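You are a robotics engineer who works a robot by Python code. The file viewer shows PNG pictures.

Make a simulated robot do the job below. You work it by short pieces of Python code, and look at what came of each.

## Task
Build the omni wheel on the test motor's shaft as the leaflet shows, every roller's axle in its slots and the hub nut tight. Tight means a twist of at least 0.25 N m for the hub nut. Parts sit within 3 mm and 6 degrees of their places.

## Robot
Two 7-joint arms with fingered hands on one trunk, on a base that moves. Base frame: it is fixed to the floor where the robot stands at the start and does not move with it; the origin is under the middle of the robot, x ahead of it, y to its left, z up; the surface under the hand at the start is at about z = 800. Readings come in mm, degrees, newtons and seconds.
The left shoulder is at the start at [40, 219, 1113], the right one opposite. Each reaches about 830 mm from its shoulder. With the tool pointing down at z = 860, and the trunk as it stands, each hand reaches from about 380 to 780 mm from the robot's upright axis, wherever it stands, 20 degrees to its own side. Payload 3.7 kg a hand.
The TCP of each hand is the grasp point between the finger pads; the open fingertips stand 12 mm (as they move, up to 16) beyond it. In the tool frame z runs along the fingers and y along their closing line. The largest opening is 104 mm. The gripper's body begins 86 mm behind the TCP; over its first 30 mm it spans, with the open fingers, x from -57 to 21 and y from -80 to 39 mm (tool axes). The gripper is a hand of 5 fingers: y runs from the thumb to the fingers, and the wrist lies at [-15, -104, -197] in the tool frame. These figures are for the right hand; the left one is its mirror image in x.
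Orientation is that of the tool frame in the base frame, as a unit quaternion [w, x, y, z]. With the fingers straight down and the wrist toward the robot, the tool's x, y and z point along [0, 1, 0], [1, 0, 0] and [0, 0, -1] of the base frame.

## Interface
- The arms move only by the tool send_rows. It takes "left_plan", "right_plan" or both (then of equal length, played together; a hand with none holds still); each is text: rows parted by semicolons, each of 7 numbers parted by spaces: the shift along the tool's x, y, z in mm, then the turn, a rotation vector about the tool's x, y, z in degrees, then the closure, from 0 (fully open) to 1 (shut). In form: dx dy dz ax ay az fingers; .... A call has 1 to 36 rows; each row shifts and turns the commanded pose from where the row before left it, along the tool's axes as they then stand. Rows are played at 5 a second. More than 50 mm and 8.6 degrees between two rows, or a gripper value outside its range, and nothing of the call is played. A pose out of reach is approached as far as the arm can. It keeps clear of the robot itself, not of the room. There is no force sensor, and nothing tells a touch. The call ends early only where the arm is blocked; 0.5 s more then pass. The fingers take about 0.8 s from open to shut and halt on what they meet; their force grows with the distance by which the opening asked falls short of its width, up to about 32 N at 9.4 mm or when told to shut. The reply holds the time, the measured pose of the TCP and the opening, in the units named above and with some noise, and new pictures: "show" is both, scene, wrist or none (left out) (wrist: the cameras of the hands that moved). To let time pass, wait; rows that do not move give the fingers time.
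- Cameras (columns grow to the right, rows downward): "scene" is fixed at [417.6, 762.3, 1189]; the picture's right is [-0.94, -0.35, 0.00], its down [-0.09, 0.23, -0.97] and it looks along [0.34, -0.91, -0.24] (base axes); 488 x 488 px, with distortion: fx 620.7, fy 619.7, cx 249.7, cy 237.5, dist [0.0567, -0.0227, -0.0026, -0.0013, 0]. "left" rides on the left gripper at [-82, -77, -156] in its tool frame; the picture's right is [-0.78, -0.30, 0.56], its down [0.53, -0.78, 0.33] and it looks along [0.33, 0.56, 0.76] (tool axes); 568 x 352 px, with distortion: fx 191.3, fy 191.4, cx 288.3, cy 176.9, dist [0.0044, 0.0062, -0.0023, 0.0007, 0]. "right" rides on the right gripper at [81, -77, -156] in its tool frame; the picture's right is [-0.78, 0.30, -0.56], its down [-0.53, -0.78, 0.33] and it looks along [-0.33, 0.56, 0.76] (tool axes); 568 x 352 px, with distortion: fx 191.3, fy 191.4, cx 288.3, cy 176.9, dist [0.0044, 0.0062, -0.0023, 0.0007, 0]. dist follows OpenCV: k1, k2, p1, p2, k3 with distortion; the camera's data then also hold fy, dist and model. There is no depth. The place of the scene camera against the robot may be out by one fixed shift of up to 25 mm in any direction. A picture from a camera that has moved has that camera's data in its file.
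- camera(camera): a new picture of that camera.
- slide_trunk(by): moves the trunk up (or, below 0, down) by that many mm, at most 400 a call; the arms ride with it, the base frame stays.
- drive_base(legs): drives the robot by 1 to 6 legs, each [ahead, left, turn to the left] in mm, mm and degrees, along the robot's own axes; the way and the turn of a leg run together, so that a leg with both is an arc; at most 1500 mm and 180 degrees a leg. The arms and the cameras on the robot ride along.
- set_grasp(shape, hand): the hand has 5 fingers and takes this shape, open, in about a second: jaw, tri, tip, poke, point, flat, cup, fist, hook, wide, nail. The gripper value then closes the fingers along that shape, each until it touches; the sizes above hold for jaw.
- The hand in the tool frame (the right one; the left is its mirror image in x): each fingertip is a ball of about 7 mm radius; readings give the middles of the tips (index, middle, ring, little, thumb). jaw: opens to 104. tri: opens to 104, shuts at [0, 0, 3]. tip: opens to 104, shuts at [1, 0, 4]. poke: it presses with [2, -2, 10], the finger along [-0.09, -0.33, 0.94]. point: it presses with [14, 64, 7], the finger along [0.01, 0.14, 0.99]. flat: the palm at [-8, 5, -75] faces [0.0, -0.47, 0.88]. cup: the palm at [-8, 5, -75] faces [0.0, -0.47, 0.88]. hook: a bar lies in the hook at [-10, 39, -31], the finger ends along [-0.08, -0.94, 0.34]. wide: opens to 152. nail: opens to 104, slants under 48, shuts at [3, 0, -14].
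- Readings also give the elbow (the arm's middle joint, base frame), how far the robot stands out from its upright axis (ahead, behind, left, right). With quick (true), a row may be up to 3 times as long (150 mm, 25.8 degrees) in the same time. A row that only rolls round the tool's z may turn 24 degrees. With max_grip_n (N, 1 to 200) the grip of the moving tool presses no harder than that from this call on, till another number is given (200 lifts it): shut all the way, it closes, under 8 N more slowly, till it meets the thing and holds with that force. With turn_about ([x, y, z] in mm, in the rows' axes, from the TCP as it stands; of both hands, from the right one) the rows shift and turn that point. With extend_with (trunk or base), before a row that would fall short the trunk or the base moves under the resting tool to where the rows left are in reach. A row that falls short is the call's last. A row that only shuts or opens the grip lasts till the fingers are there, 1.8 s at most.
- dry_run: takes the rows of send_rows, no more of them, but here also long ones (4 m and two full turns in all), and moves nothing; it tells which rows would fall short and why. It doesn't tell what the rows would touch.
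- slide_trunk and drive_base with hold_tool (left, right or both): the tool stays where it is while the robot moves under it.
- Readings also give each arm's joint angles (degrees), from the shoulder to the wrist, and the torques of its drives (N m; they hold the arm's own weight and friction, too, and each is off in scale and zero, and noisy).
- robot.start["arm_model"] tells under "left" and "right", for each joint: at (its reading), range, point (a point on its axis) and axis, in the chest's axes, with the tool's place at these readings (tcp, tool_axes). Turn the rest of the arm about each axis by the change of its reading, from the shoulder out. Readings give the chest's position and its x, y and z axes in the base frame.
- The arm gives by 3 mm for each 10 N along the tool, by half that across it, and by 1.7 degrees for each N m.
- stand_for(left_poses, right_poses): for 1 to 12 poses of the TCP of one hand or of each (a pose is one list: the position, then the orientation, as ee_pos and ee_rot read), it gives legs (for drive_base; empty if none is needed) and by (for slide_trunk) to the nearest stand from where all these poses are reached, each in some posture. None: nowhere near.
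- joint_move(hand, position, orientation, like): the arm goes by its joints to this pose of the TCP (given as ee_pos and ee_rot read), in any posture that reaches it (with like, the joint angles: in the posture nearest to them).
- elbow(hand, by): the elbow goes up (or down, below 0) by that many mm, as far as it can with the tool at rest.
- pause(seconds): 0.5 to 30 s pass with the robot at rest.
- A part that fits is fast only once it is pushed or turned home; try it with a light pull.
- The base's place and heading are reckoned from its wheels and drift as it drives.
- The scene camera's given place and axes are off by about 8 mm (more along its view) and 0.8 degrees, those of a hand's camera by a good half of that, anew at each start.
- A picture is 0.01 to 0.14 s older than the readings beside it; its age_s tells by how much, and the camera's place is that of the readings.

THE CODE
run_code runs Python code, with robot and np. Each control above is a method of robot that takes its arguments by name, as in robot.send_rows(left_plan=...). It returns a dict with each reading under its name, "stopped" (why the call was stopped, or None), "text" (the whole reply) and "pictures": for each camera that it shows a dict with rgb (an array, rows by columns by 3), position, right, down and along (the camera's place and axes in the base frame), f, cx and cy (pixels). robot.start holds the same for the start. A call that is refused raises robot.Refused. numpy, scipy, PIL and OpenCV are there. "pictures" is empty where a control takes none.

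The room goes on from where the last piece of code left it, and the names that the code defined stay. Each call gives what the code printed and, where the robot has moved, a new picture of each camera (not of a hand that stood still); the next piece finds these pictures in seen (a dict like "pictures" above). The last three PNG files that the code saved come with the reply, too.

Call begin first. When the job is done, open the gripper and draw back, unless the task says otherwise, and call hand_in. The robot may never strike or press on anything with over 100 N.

Request:
begin()

```text
The code runs in /workdir/runs/start0.
time_s: 0.0
left_ee_pos: [579.4, 111.2, 1149.7]
left_ee_rot: [0.0, 0.707, 0.707, -0.001]
left_width: 103.5
left_shape: jaw
left_fingertips: [[-6.5, 57.7, 3.2], [11.2, 58.6, 5.0], [28.0, 59.9, 0.3], [42.7, 57.0, -18.8], [0.6, -58.8, 1.8]]
left_joint angles: [97.3, 20.0, -53.9, 77.4, 56.2, -105.3, 43.7]
left_joint torques: [15.74, -2.85, 5.51, 1.86, -0.81, 0.51, 0.03]
left_elbow: [341.1, 313.8, 1161.7]
right_ee_pos: [335.8, -315.0, 1184.6]
right_ee_rot: [-0.001, 0.708, 0.706, 0.001]
right_width: 104.0
right_shape: jaw
right_fingertips: [[5.5, 57.4, 3.7], [-11.0, 59.2, 3.8], [-28.9, 59.5, 0.2], [-43.1, 56.2, -19.2], [-0.1, -59.2, 1.9]]
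right_joint angles: [8.7, 113.5, 37.6, 118.5, -68.7, 86.3, -139.2]
right_joint torques: [5.23, 10.13, 3.94, -3.78, -0.38, -0.51, 0.18]
right_elbow: [37.2, -505.7, 1249.9]
trunk travel left (down, up): [-350.0, 121.0]
robot x, y, heading: [-2.9, -1.1, -0.1]
stands out: [655.0, 374.0, 390.0, 584.0]
chest position: [2.0, 0.3, 1111.7]
chest axes: [[1.0, 0.0, -0.0013], [0.0, 1.0, 0.0012], [0.0013, -0.0012, 1.0]]
at 0 s; pictures: scene, right, left
```

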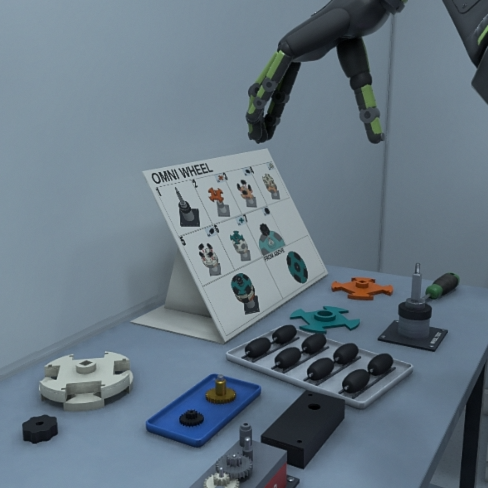

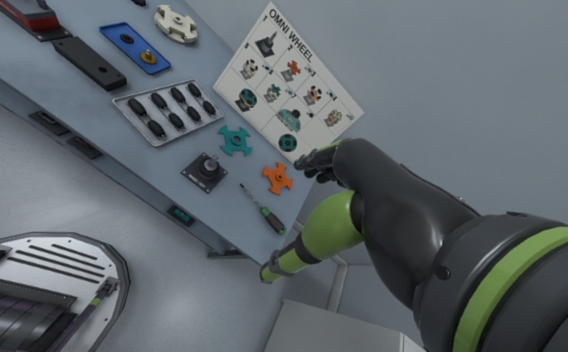

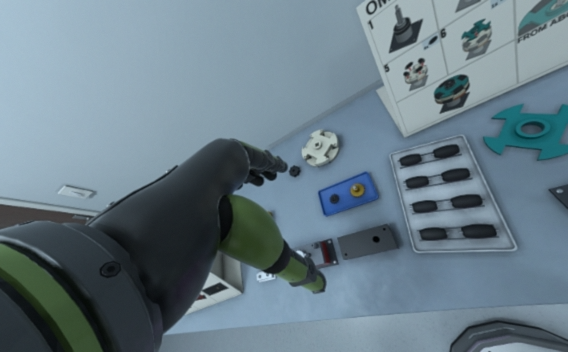

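```python
from PIL import Image
import cv2, os
S=robot.start
print(S.keys())
for k,p in S['pictures'].items():
    print(k,{a:b for a,b in p.items() if a!='rgb'})
print(S['arm_model'])
def save(rgb,name,box=None,s=3):
    if box is not None:
        x0,y0,x1,y1=box
        rgb=rgb[y0:y1,x0:x1]
    im=cv2.resize(np.ascontiguousarray(rgb),None,fx=s,fy=s,interpolation=cv2.INTER_CUBIC)
    Image.fromarray(im).save(name)
save(S['pictures']['scene']['rgb'],'a.png',(130,140,340,350),5)
save(S['pictures']['scene']['rgb'],'b.png',(0,240,488,488),3)
save(S['pictures']['left']['rgb'],'c.png',(250,0,568,300),4)
print(os.getcwd(), os.listdir('.'))
```

```text
dict_keys(['stopped', 'text', 'time_s', 'left_ee_pos', 'left_ee_rot', 'left_width', 'left_shape', 'left_fingertips', 'left_joint angles', 'left_joint torques', 'left_elbow', 'right_ee_pos', 'right_ee_rot', 'right_width', 'right_shape', 'right_fingertips', 'right_joint angles', 'right_joint torques', 'right_elbow', 'trunk travel left (down, up)', 'robot x, y, heading', 'stands out', 'chest position', 'chest axes', 'pictures', 'arm_model'])
scene {'position': array([ 417.6,  762.3, 1189. ]), 'right': array([-0.9371, -0.3491,  0.    ]), 'down': array([-0.0855,  0.2296, -0.9695]), 'along': array([ 0.3384, -0.9085, -0.245 ]), 'f': 620.7, 'cx': 249.7, 'cy': 237.5, 'fy': 619.7, 'dist': array([ 0.0567, -0.0227, -0.0026, -0.0013,  0.    ]), 'model': 'radial', 'age_s': 0.089}
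right {'position': array([ 257.8, -233. , 1339.6]), 'right': array([ 0.2958, -0.7766,  0.5562]), 'down': array([-0.7774, -0.534 , -0.3322]), 'along': array([ 0.555 , -0.3342, -0.7617]), 'f': 191.3, 'cx': 288.3, 'cy': 176.9, 'fy': 191.4, 'dist': array([ 0.0044,  0.0062, -0.0023,  0.0007,  0.    ]), 'model': 'radial', 'age_s': 0.037}
left {'position': array([ 502.2,   29.4, 1304.5]), 'right': array([-0.2951, -0.7762, -0.5571]), 'down': array([-0.7779,  0.5337, -0.3316]), 'along': array([ 0.5548,  0.3355, -0.7613]), 'f': 191.3, 'cx': 288.3, 'cy': 176.9, 'fy': 191.4, 'dist': array([ 0.0044,  0.0062, -0.0023,  0.0007,  0.    ]), 'model': 'radial', 'age_s': 0.025}
{'left': {'at': [97.32, 20.01, -53.86, 77.4, 56.22, -105.35, 43.69], 'range': [[-66.0, 170.0], [-23.0, 147.0], [-147.0, 147.0], [2.0, 144.0], [-164.0, 164.0], [-115.0, 115.0], [-172.0, 172.0]], 'point': [[38.5, 151.9, 0.5], [38.5, 220.4, 0.4], [127.2, 253.0, 11.9], [338.0, 313.9, 51.1], [392.5, 261.6, 110.0], [471.5, 129.1, 236.0], [504.7, 129.1, 192.1]], 'axis': [[0.0, -1.0, 0.0012], [-0.1288, 0.0012, 0.9917], [-0.9318, -0.3424, -0.1206], [0.3042, -0.5551, -0.7742], [-0.3966, 0.6651, -0.6327], [-0.5508, -0.7238, -0.4156], [-0.6032, 0.0011, 0.7976]], 'slides': [False, False, False, False, False, False, False], 'tcp': [576.3, 113.9, 38.9], 'tool_axes': [[-0.0002, 1.0, -0.0015], [1.0, 0.0002, 0.0018], [0.0018, -0.0015, -1.0]]}, 'right': {'at': [8.7, 113.5, 37.56, 118.5, -68.68, 86.25, -139.18], 'range': [[-66.0, 170.0], [-23.0, 147.0], [-147.0, 147.0], [2.0, 144.0], [-164.0, 164.0], [-115.0, 115.0], [-172.0, 172.0]], 'point': [[38.5, -149.3, 0.8], [38.5, -217.8, 0.9], [32.7, -305.1, 38.5], [33.2, -503.7, 139.7], [99.0, -456.4, 190.8], [227.0, -326.7, 271.1], [260.1, -326.8, 227.2]], 'axis': [[0.0, -1.0, 0.0012], [-0.9883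, -0.0002, -0.1525], [-0.0608, -0.9166, 0.3952], [-0.7133, 0.3168, 0.6251], [0.6426, 0.6516, 0.403], [-0.5199, 0.7572, -0.3954], [0.6036, -0.0019, -0.7973]], 'slides': [False, False, False, False, False, False, False], 'tcp': [331.9, -312.1, 74.0], 'tool_axes': [[0.0017, 1.0, -0.0011], [1.0, -0.0017, 0.0022], [0.0022, -0.0011, -1.0]]}}
/workdir/runs/start0 ['now.json', '.link', '.new', 'a.png', '.mark', 'c.png', '.shown', 'printed.txt', 'pics', 'b.png']
at 0 s; pictures: a.png, b.png, c.png
```

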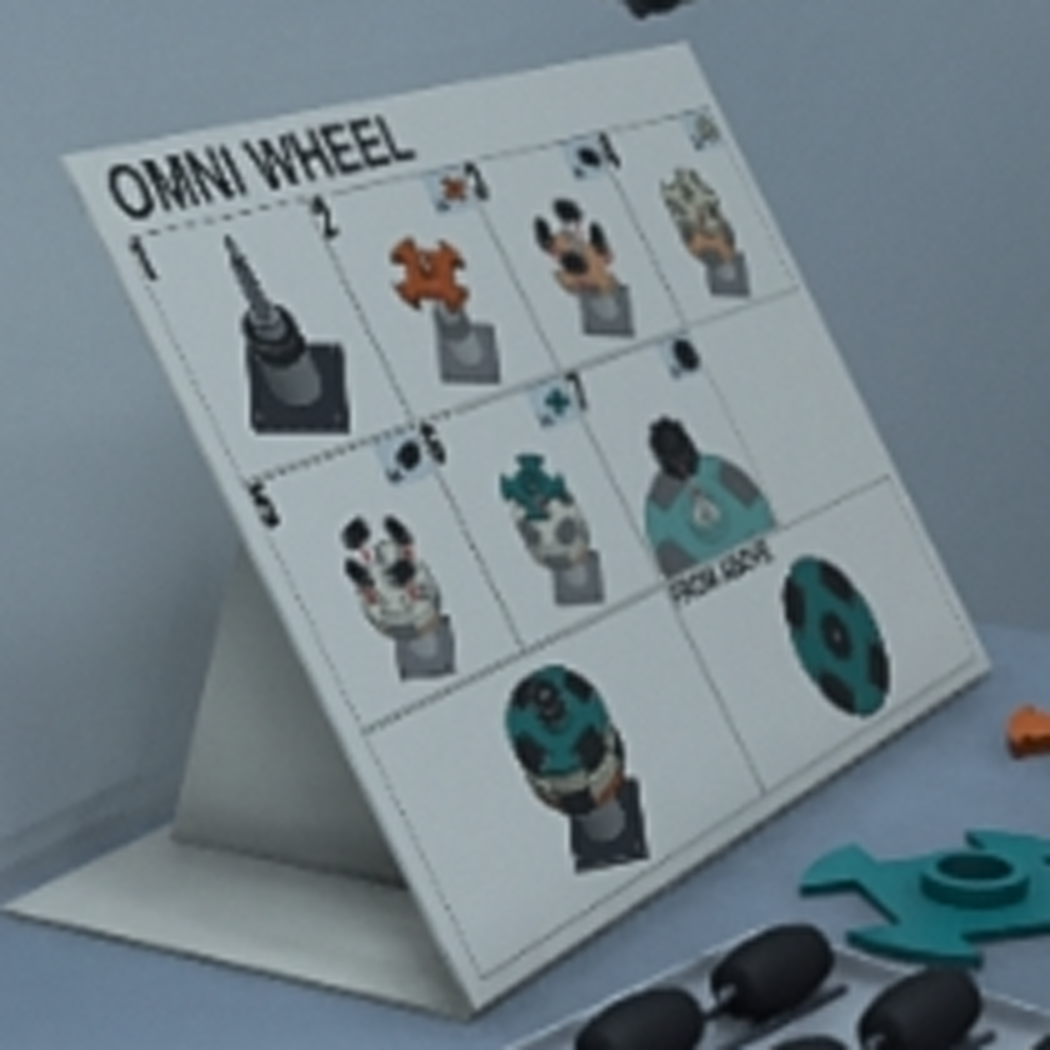

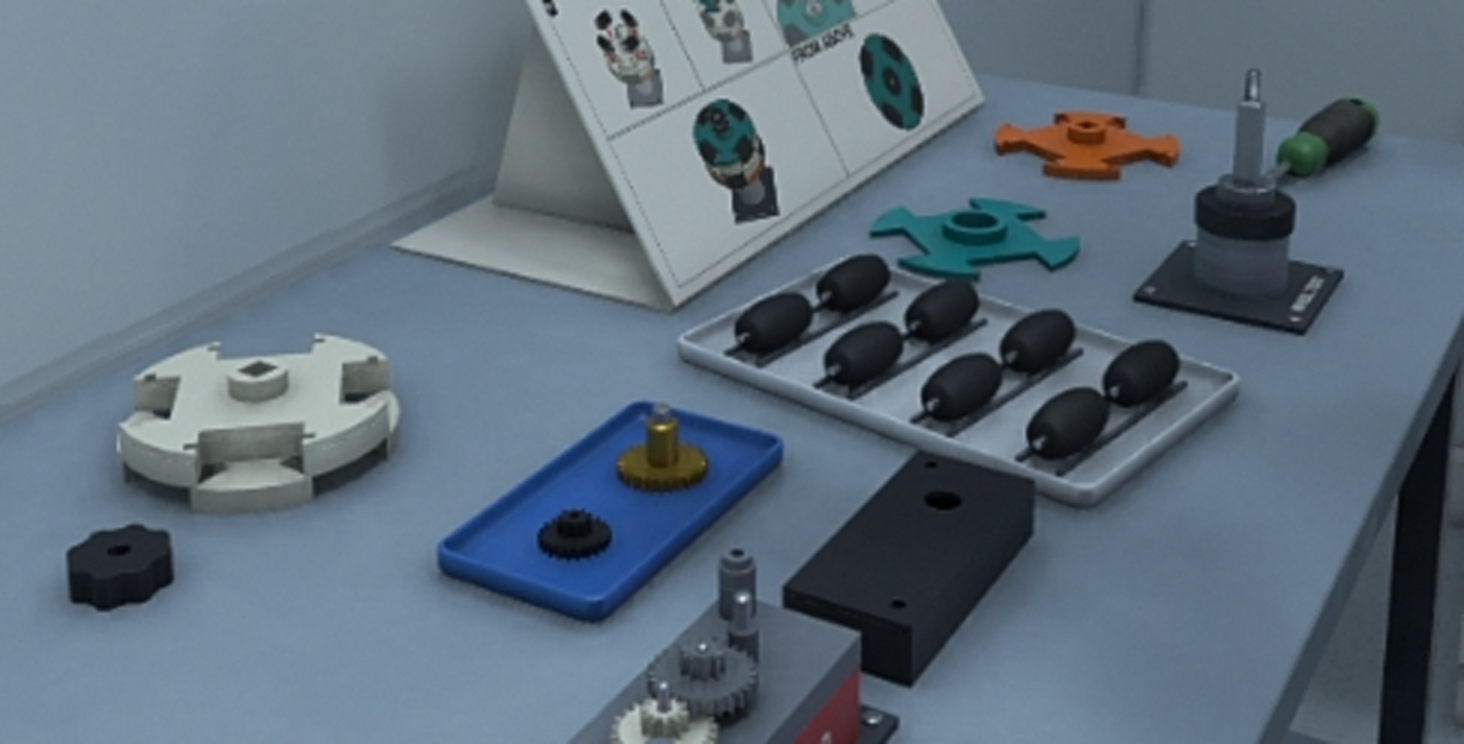

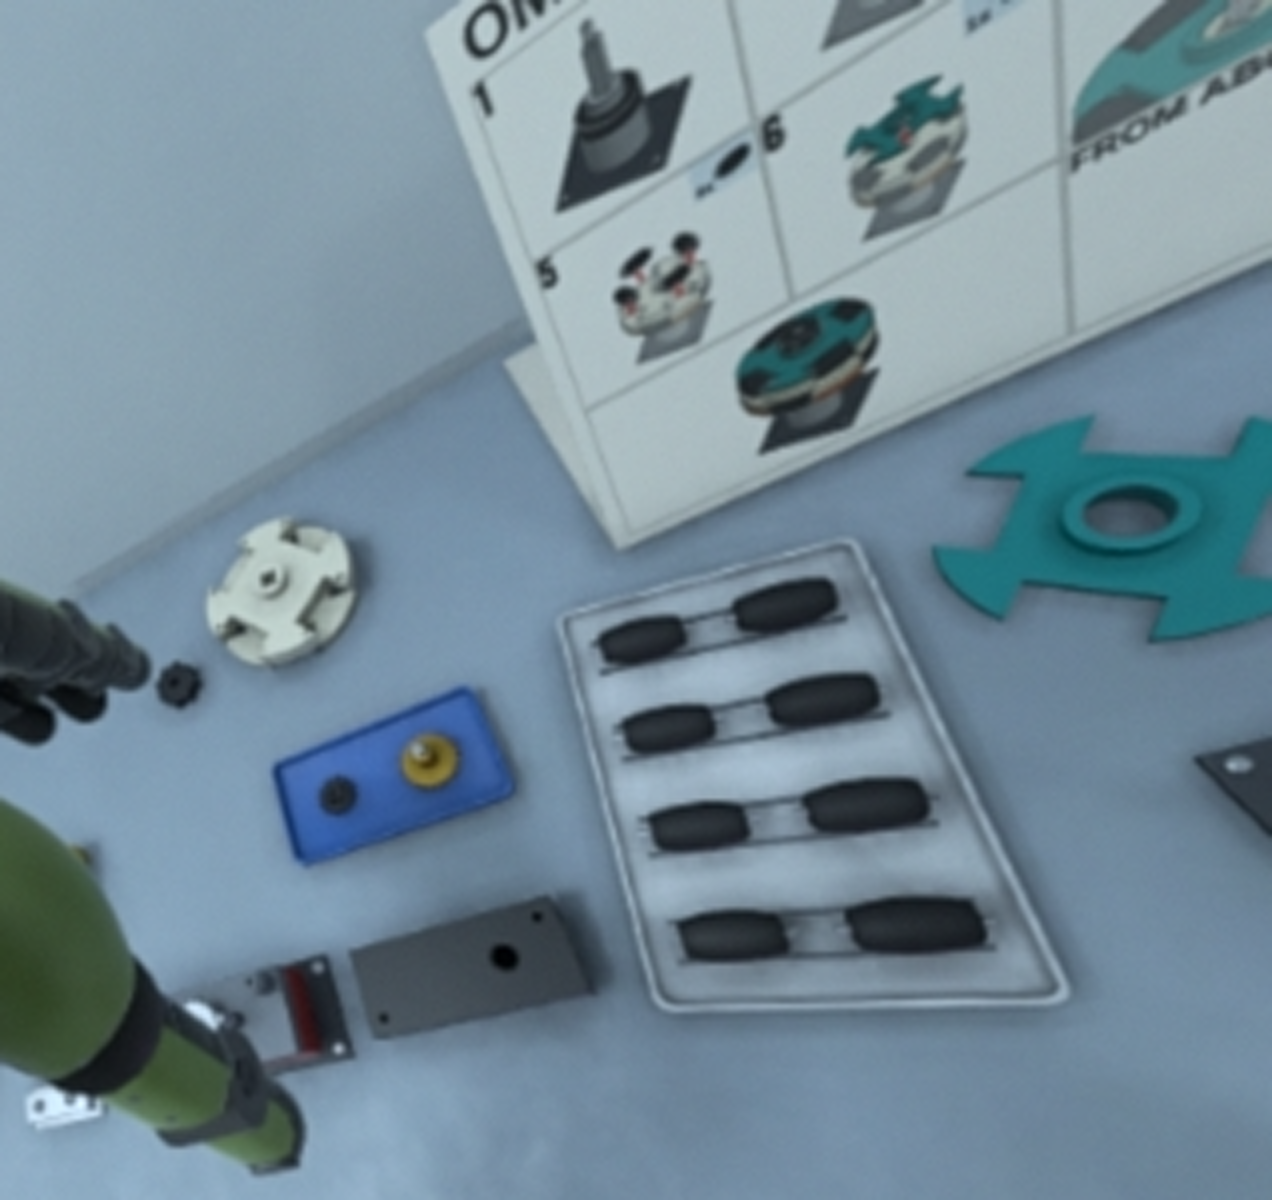

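```python
from scipy.spatial.transform import Rotation as Rot
from scipy.optimize import least_squares
np.set_printoptions(precision=2,suppress=True,linewidth=160)
def Kmat(p): return np.array([[p['f'],0,p['cx']],[0,p['fy'],p['cy']],[0,0,1.]])
def Rc(p):
    M=np.array([p['right'],p['down'],p['along']]).T
    u,s,vt=np.linalg.svd(M); return u@vt
def ray(p,uv):
    n=cv2.undistortPoints(np.array([[uv]],float),Kmat(p),np.array(p['dist'],float))[0,0]
    d=Rc(p)@np.array([n[0],n[1],1]); return d/np.linalg.norm(d)
def onz(p,uv,z):
    d=ray(p,uv); o=np.array(p['position']); return o+d*(z-o[2])/d[2]
def proj(p,P):
    P=np.atleast_2d(np.array(P,float)); c=(P-p['position'])@Rc(p)
    uv,_=cv2.projectPoints(c,np.zeros(3),np.zeros(3),Kmat(p),np.array(p['dist'],float)); return uv[:,0,:]
def tri(obs):
    A=np.zeros((3,3));b=np.zeros(3)
    for p,uv in obs:
        d=ray(p,uv);M=np.eye(3)-np.outer(d,d);A+=M;b+=M@p['position']
    X=np.linalg.solve(A,b)
    return X,[np.round(proj(p,X)[0]-uv,1) for p,uv in obs]
P0=S['pictures']
for n,uv in dict(motor=(412,336),orange=(362,289),teal=(325,320),white=(86,388),nut=(40,430),tray1=(226,356),tray2=(362,407),tray3=(412,367),tray4=(288,328),leafL=(224,342),leafR=(328,273),sd=(443,286)).items():
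    print(n,onz(P0['scene'],uv,800))
print(tri([(P0['scene'],(224,342)),(P0['left'],(250+622/4,548/4))]))
print(tri([(P0['scene'],(224,342)),(P0['left'],(250+622/4,548/4)),(P0['right'],(213,88))]))
save(P0['right']['rgb'],'a.png',(100,0,380,260),5)
```

```text
motor [ 496.22 -177.14  800.  ]
orange [ 611.11 -375.8   800.  ]
teal [ 639.55 -194.76  800.  ]
white [874.69 144.2  800.  ]
nut [864.98 246.36 800.  ]
tray1 [741.07  -7.4  800.  ]
tray2 [529.16  68.28 800.  ]
tray3 [484.16 -65.79 800.  ]
tray4 [ 687.39 -139.83  800.  ]
leafL [763.1  -52.42 800.  ]
leafR [ 696.31 -453.46  800.  ]
sd [ 467.38 -448.85  800.  ]
(array([778.91, -96.81, 777.77]), [array([1.7, 0.9]), array([-0.9, -0.8])])
(array([778.67, -91.47, 786.66]), [array([ 0.5, -3. ]), array([-3.2, -1.2]), array([-0.9,  2.7])])
at 0 s; pictures: a.png
```

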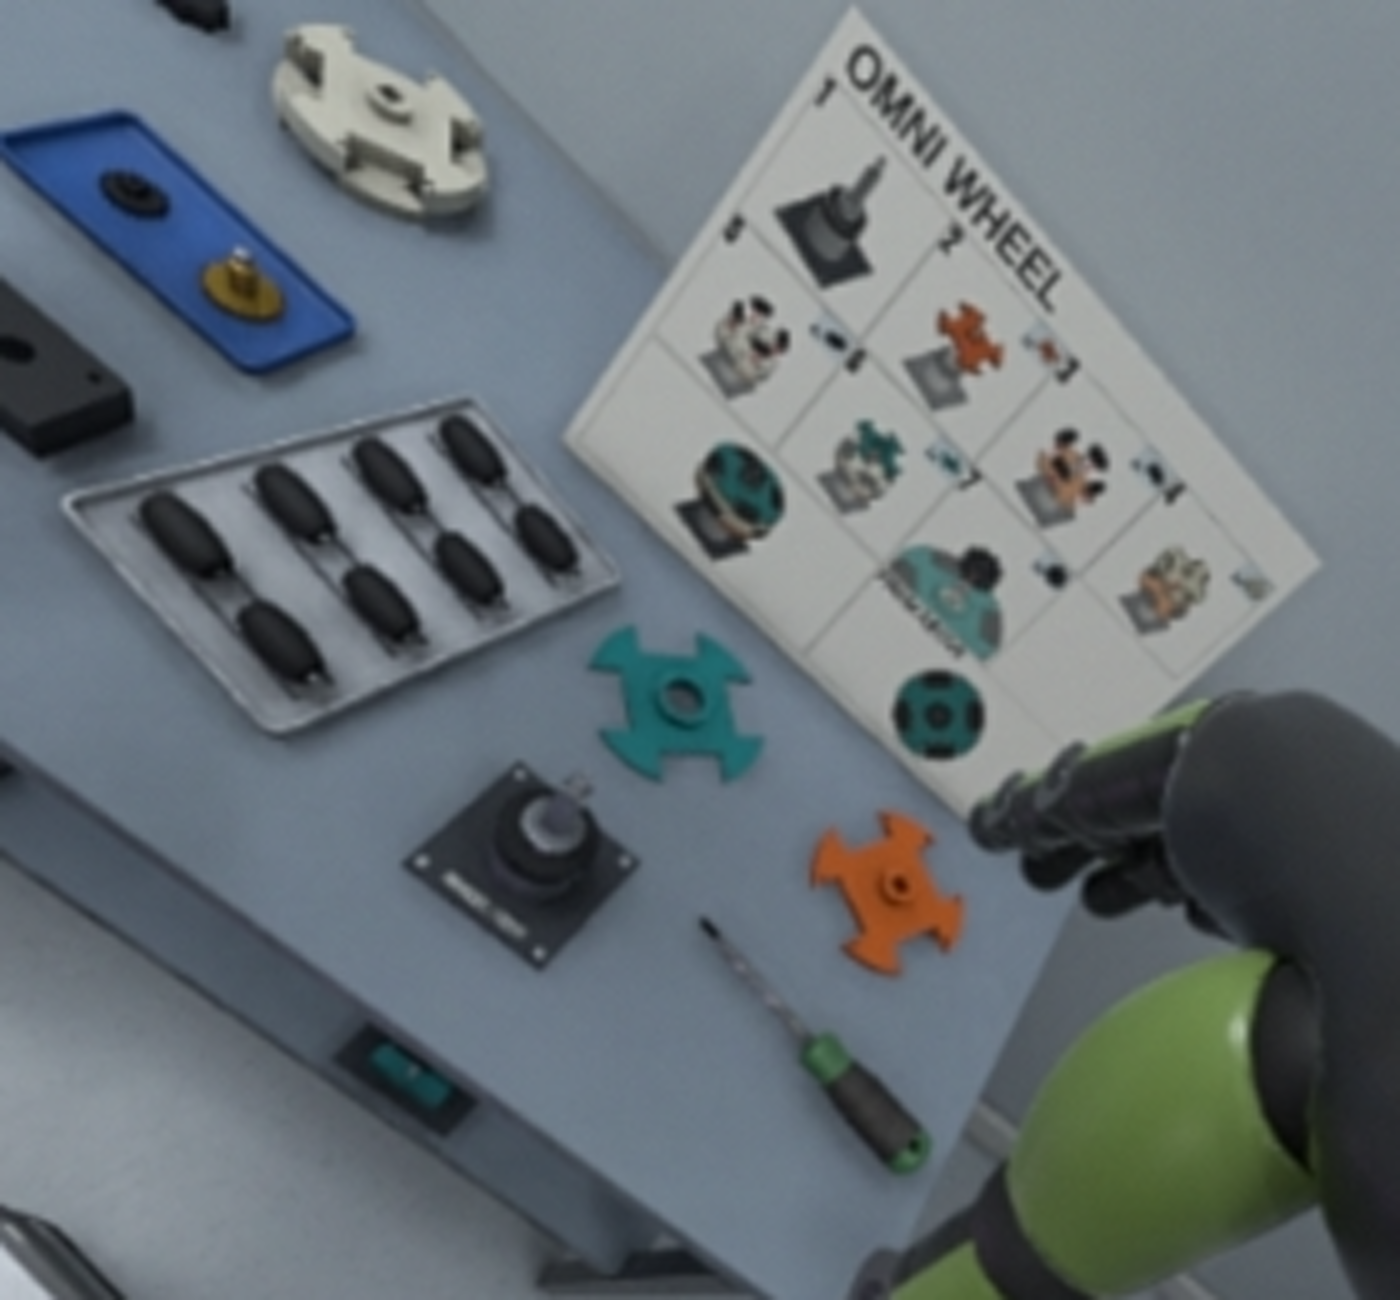

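```python
sc,rr,ll=P0['scene'],P0['right'],P0['left']
def r5(x,y): return (100+x/5-.4,y/5-.4)
def s5(x,y): return (130+x/5-.4,140+y/5-.4)
def s3(x,y): return (x/3-.33,240+y/3-.33)
def l4(x,y): return (250+x/4-.37,y/4-.37)
print('TL',tri([(sc,s5(62,157)),(ll,l4(428,33)),(rr,r5(852,5))]))
print('TR',tri([(sc,s5(688,42)),(rr,r5(1322,565))]))
print('shaft top',tri([(sc,s3(1254,70)),(rr,r5(580,780))]))
print('orange',tri([(sc,s3(1087,123)),(rr,r5(899,884))]))
print('teal',tri([(sc,s3(975,220)),(rr,r5(683,697)),(ll,l4(1128,512))]))
print('white',tri([(sc,s3(258,370)),(rr,r5(390,97)),(ll,l4(268,579))]))
print('nut',tri([(sc,s3(120,550)),(ll,l4(178,684))]))
print('motor base',tri([(sc,s3(1306,326)),(rr,r5(404,862))]),tri([(sc,s3(1134,296)),(rr,r5(520,762)),(ll,l4(1197,760))]),tri([(sc,s3(1343,270)),(rr,r5(543,969))]))
def q2R(q): return Rot.from_quat([q[1],q[2],q[3],q[0]]).as_matrix()
def R2q(R):
    q=Rot.from_matrix(R).as_quat(); return [q[3],q[0],q[1],q[2]]
for i in range(4):
    r=robot.pause(seconds=0.5); print(r['right_ee_pos'],r['right_ee_rot'],r['left_ee_pos'],r['left_ee_rot'],r['robot x, y, heading'])
print(r['text'])
```

```text
TL (array([ 928.64, -115.37, 1053.23]), [array([ 0.6, -3.9]), array([-3.6,  2.2]), array([0.1, 4.1])])
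TR (array([ 863.01, -534.95, 1051.57]), [array([-1.3, -2.9]), array([-1.6,  1.7])])
shaft top (array([ 500.4 , -223.67,  906.93]), [array([-0.9, -0.6]), array([-0.4,  0.5])])
orange (array([ 625.42, -435.39,  799.8 ]), [array([-1.6, -1.4]), array([-0.7,  0.9])])
teal (array([ 650.52, -246.37,  797.67]), [array([ 1.2, -2.9]), array([-0.6,  2.2]), array([-7.1, -0.7])])
white (array([899.35, 110.86, 820.73]), [array([-1.5, -3.1]), array([-0.6,  2.1]), array([-0.6, -0.2])])
nut (array([882.66, 225.45, 793.51]), [array([0.1, 0. ]), array([-0., -0.])])
motor base (array([ 464.2 , -172.44,  788.4 ]), [array([-2.4, -1.3]), array([-1.1,  1.1])]) (array([ 548.52, -189.4 ,  788.32]), [array([ 1.4, -3. ]), array([-1.3,  2.4]), array([-8.2, -3. ])]) (array([ 450.81, -262.4 ,  785.95]), [array([-2.1, -1. ]), array([-0.9,  1. ])])
[335.4, -314.7, 1184.4] [-0.001, 0.708, 0.706, 0.0] [578.9, 111.6, 1149.7] [-0.002, 0.707, 0.707, -0.001] [-2.9, -1.1, -0.1]
[335.4, -314.7, 1184.4] [-0.001, 0.708, 0.706, 0.0] [578.9, 111.6, 1149.7] [-0.002, 0.707, 0.707, -0.001] [-2.9, -1.1, -0.1]
[335.4, -314.7, 1184.3] [-0.001, 0.708, 0.706, 0.0] [578.9, 111.5, 1149.7] [-0.002, 0.707, 0.707, -0.001] [-2.9, -1.1, -0.1]
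[335.4, -314.7, 1184.3] [-0.001, 0.708, 0.706, 0.0] [578.9, 111.5, 1149.7] [-0.002, 0.707, 0.707, -0.001] [-2.9, -1.1, -0.1]
time_s: 2.0
left_ee_pos: [578.9, 111.5, 1149.7]
left_ee_rot: [-0.002, 0.707, 0.707, -0.001]
left_width: 103.5
left_shape: jaw
left_fingertips: [[-6.5, 57.7, 3.2], [11.2, 58.6, 5.0], [28.0, 59.9, 0.3], [42.7, 57.0, -18.8], [0.6, -58.8, 1.8]]
left_joint angles: [97.3, 20.1, -53.9, 77.5, 56.3, -105.4, 43.7]
left_joint torques: [15.67, -2.94, 5.36, 2.13, -0.79, 0.48, 0.05]
left_elbow: [341.1, 313.8, 1161.7]
right_ee_pos: [335.4, -314.7, 1184.3]
right_ee_rot: [-0.001, 0.708, 0.706, 0.0]
right_width: 104.0
right_shape: jaw
right_fingertips: [[5.5, 57.4, 3.7], [-11.0, 59.2, 3.8], [-28.9, 59.5, 0.2], [-43.1, 56.2, -19.2], [-0.1, -59.2, 1.9]]
right_joint angles: [8.7, 113.5, 37.6, 118.6, -68.6, 86.3, -139.1]
right_joint torques: [5.17, 10.52, 3.93, -3.99, -0.35, -0.47, 0.15]
right_elbow: [37.2, -505.7, 1249.9]
trunk travel left (down, up): [-350.0, 121.0]
robot x, y, heading: [-2.9, -1.1, -0.1]
stands out: [655.0, 374.0, 391.0, 584.0]
chest position: [2.0, 0.3, 1111.7]
chest axes: [[1.0, 0.0, -0.0013], [0.0, 1.0, 0.0012], [0.0013, -0.0012, 1.0]]
at 2 s; pictures: scene
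```

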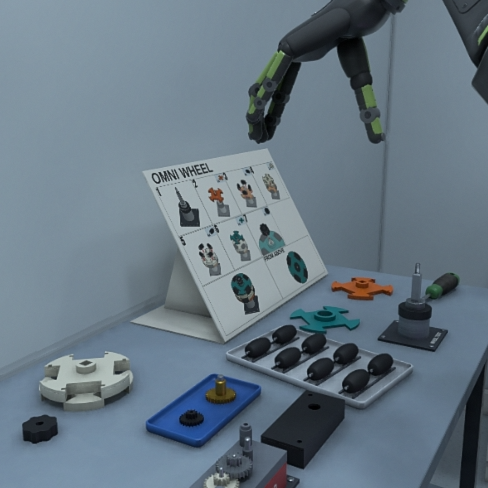

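```python
RD=np.array([[0,1,0],[1,0,0],[0,0,-1.]]).T
def Rz(a): return Rot.from_euler('z',a,degrees=True).as_matrix()
def Ry(a): return Rot.from_euler('y',a,degrees=True).as_matrix()
def Rx(a): return Rot.from_euler('x',a,degrees=True).as_matrix()
def down(yaw=0,pitch=0,roll=0):
    # pitch>0: fingers point forward (tool +y side)
    return Rz(yaw)@Ry(-pitch)@Rx(roll)@RD
last=r
def pose(h,r=None):
    r=r or last
    return np.array(r[h+'_ee_pos'],float),q2R(r[h+'_ee_rot'])
cmd={h:list(pose(h)) for h in('left','right')}
grip={'left':0.,'right':0.}
def resync(h=None):
    for k in ([h] if h else ['left','right']): cmd[k]=list(pose(k))
def mkrows(p0,R0,p1,R1,g,step=30,astep=7,n=None,g0=None):
    rv=Rot.from_matrix(R0.T@R1).as_rotvec()
    if n is None: n=int(max(1,np.ceil(np.linalg.norm(p1-p0)/step-1e-6),np.ceil(np.degrees(np.linalg.norm(rv))/astep-1e-6)))
    rows=[];R=R0
    for i in range(n):
        d=R.T@((p1-p0)/n); a=np.degrees(rv/n)
        gg=g if g0 is None else g0+(g-g0)*(i+1)/n
        rows.append(list(d)+list(a)+[gg]); R=R@Rot.from_rotvec(rv/n).as_matrix()
    return rows
def txt(rows): return '; '.join(' '.join('%.4f'%v for v in r) for r in rows)
def err(h):
    p,R=pose(h); return p-cmd[h][0],np.degrees(Rot.from_matrix(R@cmd[h][1].T).as_rotvec())
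def rep(h):
    e=err(h); print(h,'pos',pose(h)[0],'err',e[0],e[1],'w',last[h+'_width'],'q',last[h+'_joint angles'],'t',last['time_s'],'stopped' if last['stopped'] else '',last['stopped'] or '')
def move(h,p=None,R=None,g=None,step=30,astep=7,d=None,show=None,quiet=False,hold=0,n=None,ramp=False,**kw):
    global last
    p0,R0=cmd[h]
    p1=p0.copy() if p is None else np.array(p,float)
    if d is not None: p1=p1+np.array(d,float)
    R1=R0 if R is None else R
    g0=grip[h]
    if g is not None: grip[h]=g
    rows=mkrows(p0,R0,p1,R1,grip[h],step,astep,n,g0 if ramp else None)+[[0]*6+[grip[h]]]*hold
    for i in range(0,len(rows),36):
        a={h+'_plan':txt(rows[i:i+36])}
        if show and i+36>=len(rows): a['show']=show
        last=robot.send_rows(**a,**kw)
        if last['stopped']: break
    cmd[h]=[p1,R1]
    if not quiet or last['stopped']: rep(h)
    if last['stopped']:
        resync(h); raise RuntimeError('stopped: '+str(last['stopped']))
    return last
def dry(h,p,R):
    p0,R0=cmd[h]
    rows=mkrows(p0,R0,np.array(p,float),R,grip[h],50,8)
    r=robot.dry_run(**{h+'_plan':txt(rows[:36])}); print(r['text']); return r
def cam(c):
    return robot.camera(camera=c)['pictures'][c]
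dry('right',[620,-380,1000],down(0,15))
```

```text
every row is in reach
right fingertips at the last pose, as now bent (base frame): [[676.0, -373.0, 1014.0], [677.0, -390.0, 1013.0], [676.0, -407.0, 1017.0], [669.0, -422.0, 1035.0], [562.0, -379.0, 984.0]]
at 2 s; pictures: scene
```

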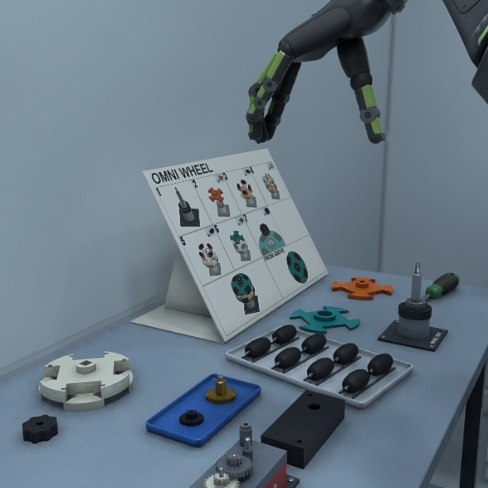

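```python
move('right',[620,-380,1010],down(0,15))
p=cam('right'); save(p['rgb'],'a.png',None,3)
```

```text
right pos [ 620.2 -379.  1010.3] err [0.2 1.  0.3] [-0.1  -0.19  0.15] w 103.9 q [-43.5, 126.9, 32.5, 89.1, -95.9, 28.0, -138.6] t 5.6
at 6 s; pictures: scene, right, a.png
```

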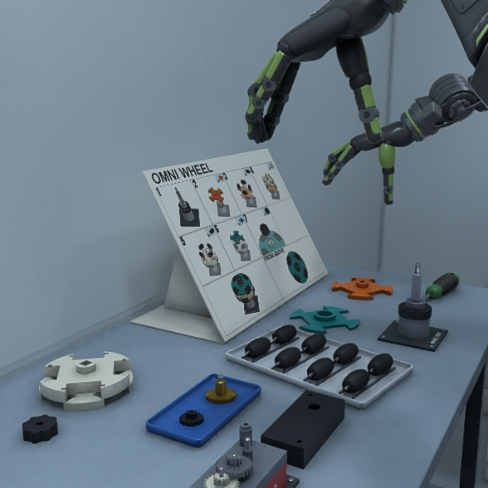

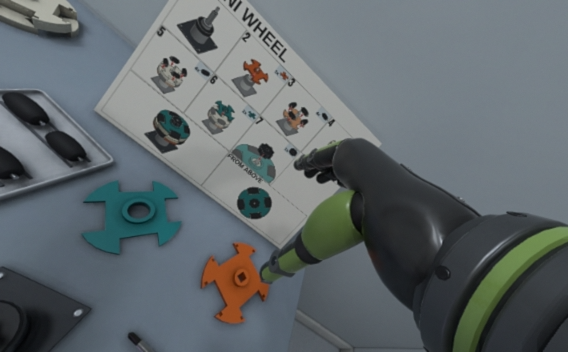

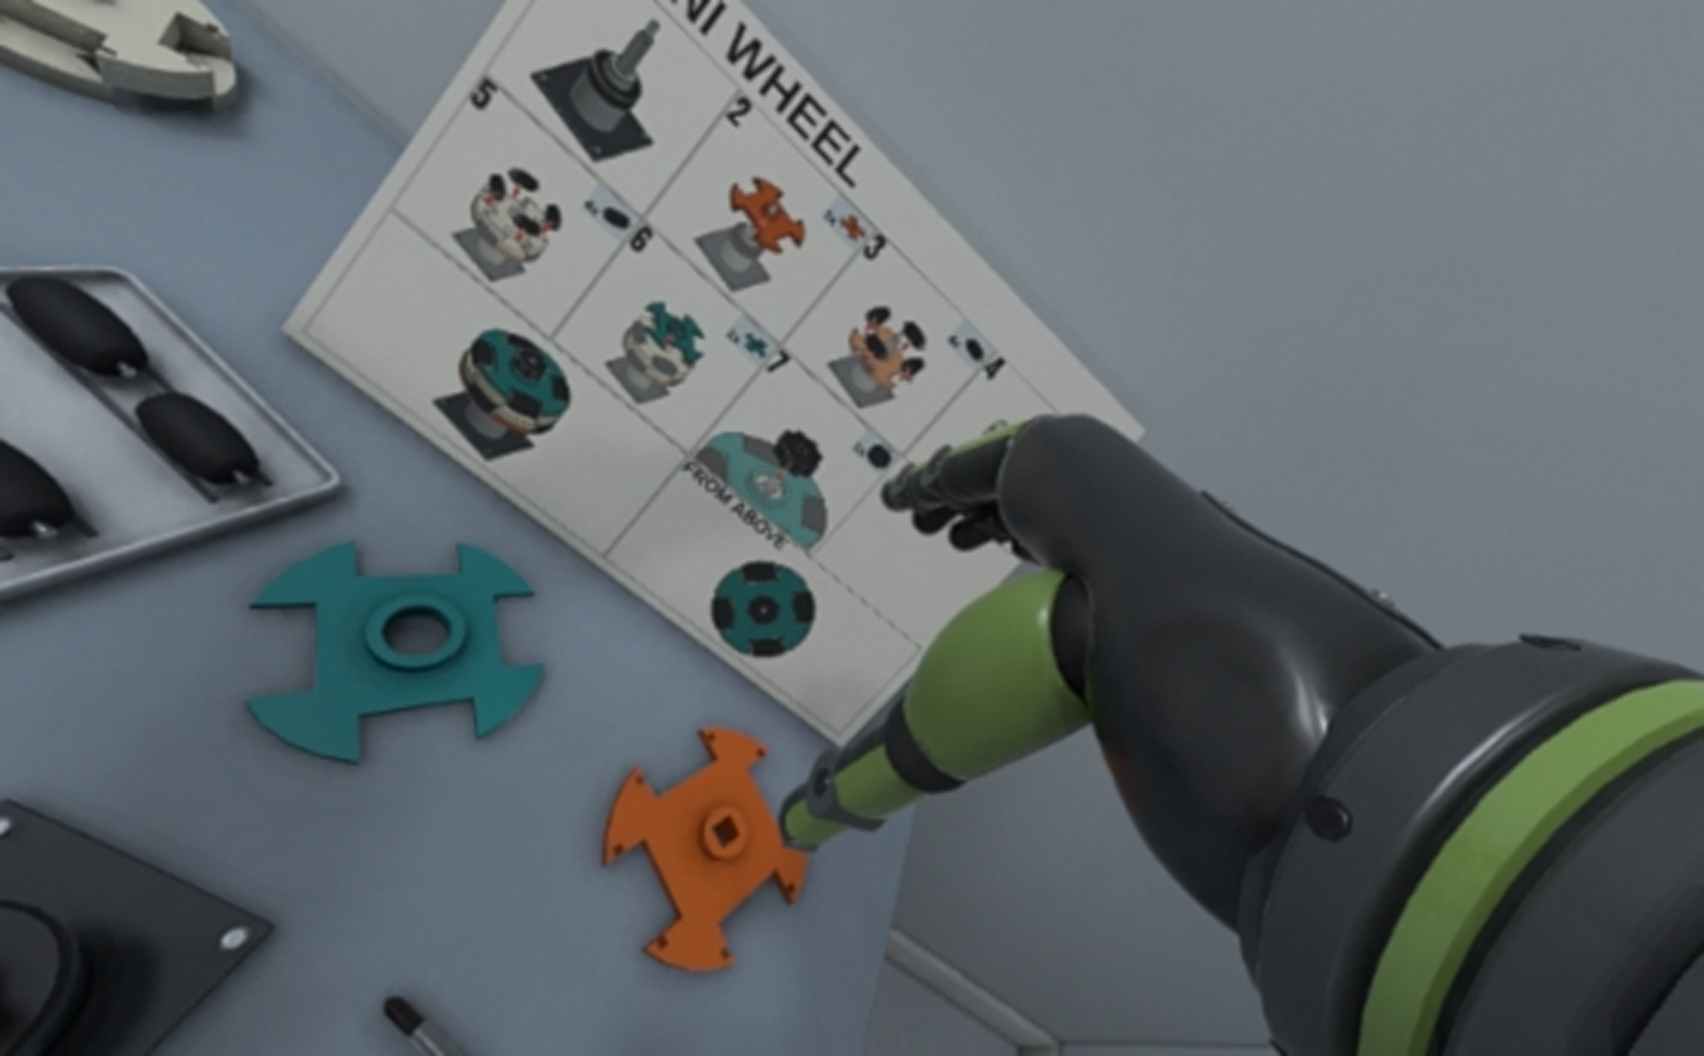

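```python
BL=np.array([779,-92,786.]);TL=np.array([929,-115,1053.]);TR=np.array([863,-535,1052.])
bu=(TR-TL)/np.linalg.norm(TR-TL); bv=BL-TL; bv-=bu*(bv@bu); bv/=np.linalg.norm(bv); bn=np.cross(bv,bu); print(bu,bv,bn)
LOG=[]
def snap(h,tag='',n=1):
    global last
    ims=[]
    for i in range(n):
        r=robot.camera(camera=h); p=dict(r['pictures'][h]); ims.append(p['rgb'].astype(np.float32))
    p['rgb']=np.clip(np.mean(ims,0)+.5,0,255).astype(np.uint8)
    if h+'_ee_pos' in r: p['tcp']=pose(h,r)
    elif h!='scene': p['tcp']=pose(h)
    p['h']=h;p['tag']=tag;p['base']=last['robot x, y, heading'];LOG.append(p); return p
def rect(p,O,U,V,w,hh,s=3):
    xs,ys=np.meshgrid(np.arange(int(w*s))/s,np.arange(int(hh*s))/s)
    P=O+xs[...,None]*U+ys[...,None]*V
    c=(P-p['position'])@Rc(p); x=c[...,0]/c[...,2]; y=c[...,1]/c[...,2]
    k1,k2,p1,p2,k3=p['dist']; r2=x*x+y*y; k=1+k1*r2+k2*r2*r2
    xd=x*k+2*p1*x*y+p2*(r2+2*x*x); yd=y*k+p1*(r2+2*y*y)+2*p2*x*y
    return cv2.remap(p['rgb'],(xd*p['f']+p['cx']).astype(np.float32),(yd*p['fy']+p['cy']).astype(np.float32),cv2.INTER_CUBIC)
print(robot.camera(camera='right').keys())
p=snap('right','leaf0',2)
for P in ([740,-400,980],[730,-330,980],[760,-460,1000]):
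    print((np.array(P)-TL)@bn); dry('right',P,down(0,20))
```

```text
[-0.16 -0.99 -0.  ] [-0.49  0.08 -0.87] [-0.86  0.13  0.49]
dict_keys(['stopped', 'text', 'taken', 'pictures'])
88.14828326021589
every row is in reach
right fingertips at the last pose, as now bent (base frame): [[794.0, -393.0, 999.0], [795.0, -410.0, 999.0], [794.0, -427.0, 1002.0], [786.0, -442.0, 1019.0], [684.0, -399.0, 960.0]]
106.10554640438684
every row is in reach
right fingertips at the last pose, as now bent (base frame): [[784.0, -322.0, 999.0], [785.0, -339.0, 999.0], [784.0, -356.0, 1002.0], [776.0, -371.0, 1020.0], [674.0, -329.0, 960.0]]
72.82142099414959
right hand would fall short: row 3, 4 (row 3: joint 1, 7 at its end (1 is at the shoulder); short by 17.0 mm and 0.0 degrees; another posture of the arm reaches the last pose; with extend_with the robot looks for a place from which the rows are in reach)
right fingertips at the last pose, as now bent (base frame): [[814.0, -453.0, 1019.0], [815.0, -470.0, 1019.0], [814.0, -487.0, 1022.0], [806.0, -502.0, 1040.0], [704.0, -459.0, 980.0]]
at 6 s; pictures: scene
```

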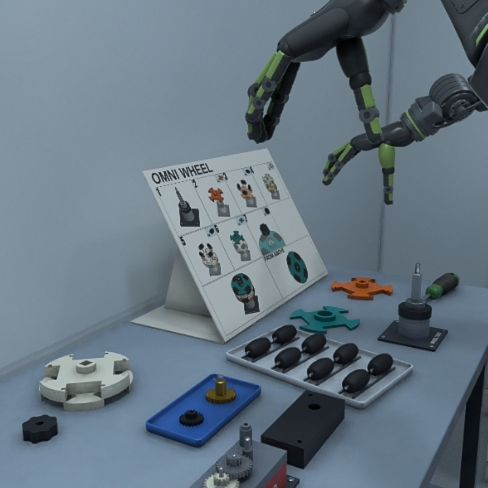

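```python
move('right',[700,-390,990],down(0,20),g=0.9)
move('right',[750,-400,960],down(0,20))
p=snap('right','leaf1',3)
save(rect(p,TL-bu*10-bv*10,bu,bv,450,330,3.5),'a.png',None,1)
move('right',[765,-300,960],down(0,20))
p=snap('right','leaf2',3)
save(rect(p,TL-bu*10-bv*10,bu,bv,450,330,3.5),'b.png',None,1)
```

```text
right pos [ 699.2 -387.6  992.5] err [-0.8  2.4  2.5] [-0.01  0.13  0.08] w 41.6 q [-58.7, 135.2, 38.5, 69.6, -85.6, 18.8, -149.0] t 6.6  
right pos [ 734.2 -394.4  971.6] err [-15.8   5.6  11.6] [-0.05 -0.12 -0.17] w 10.0 q [-66.1, 142.5, 35.2, 55.6, -58.3, 14.3, -171.1] t 7.9  
right pos [ 741.9 -336.8  970.6] err [-23.1 -36.8  10.6] [-0.12 -0.03 -0.27] w 10.0 q [-65.7, 146.8, 37.2, 59.9, -84.4, 15.9, -142.2] t 8.9
at 9 s; pictures: scene, right, a.png, b.png
```

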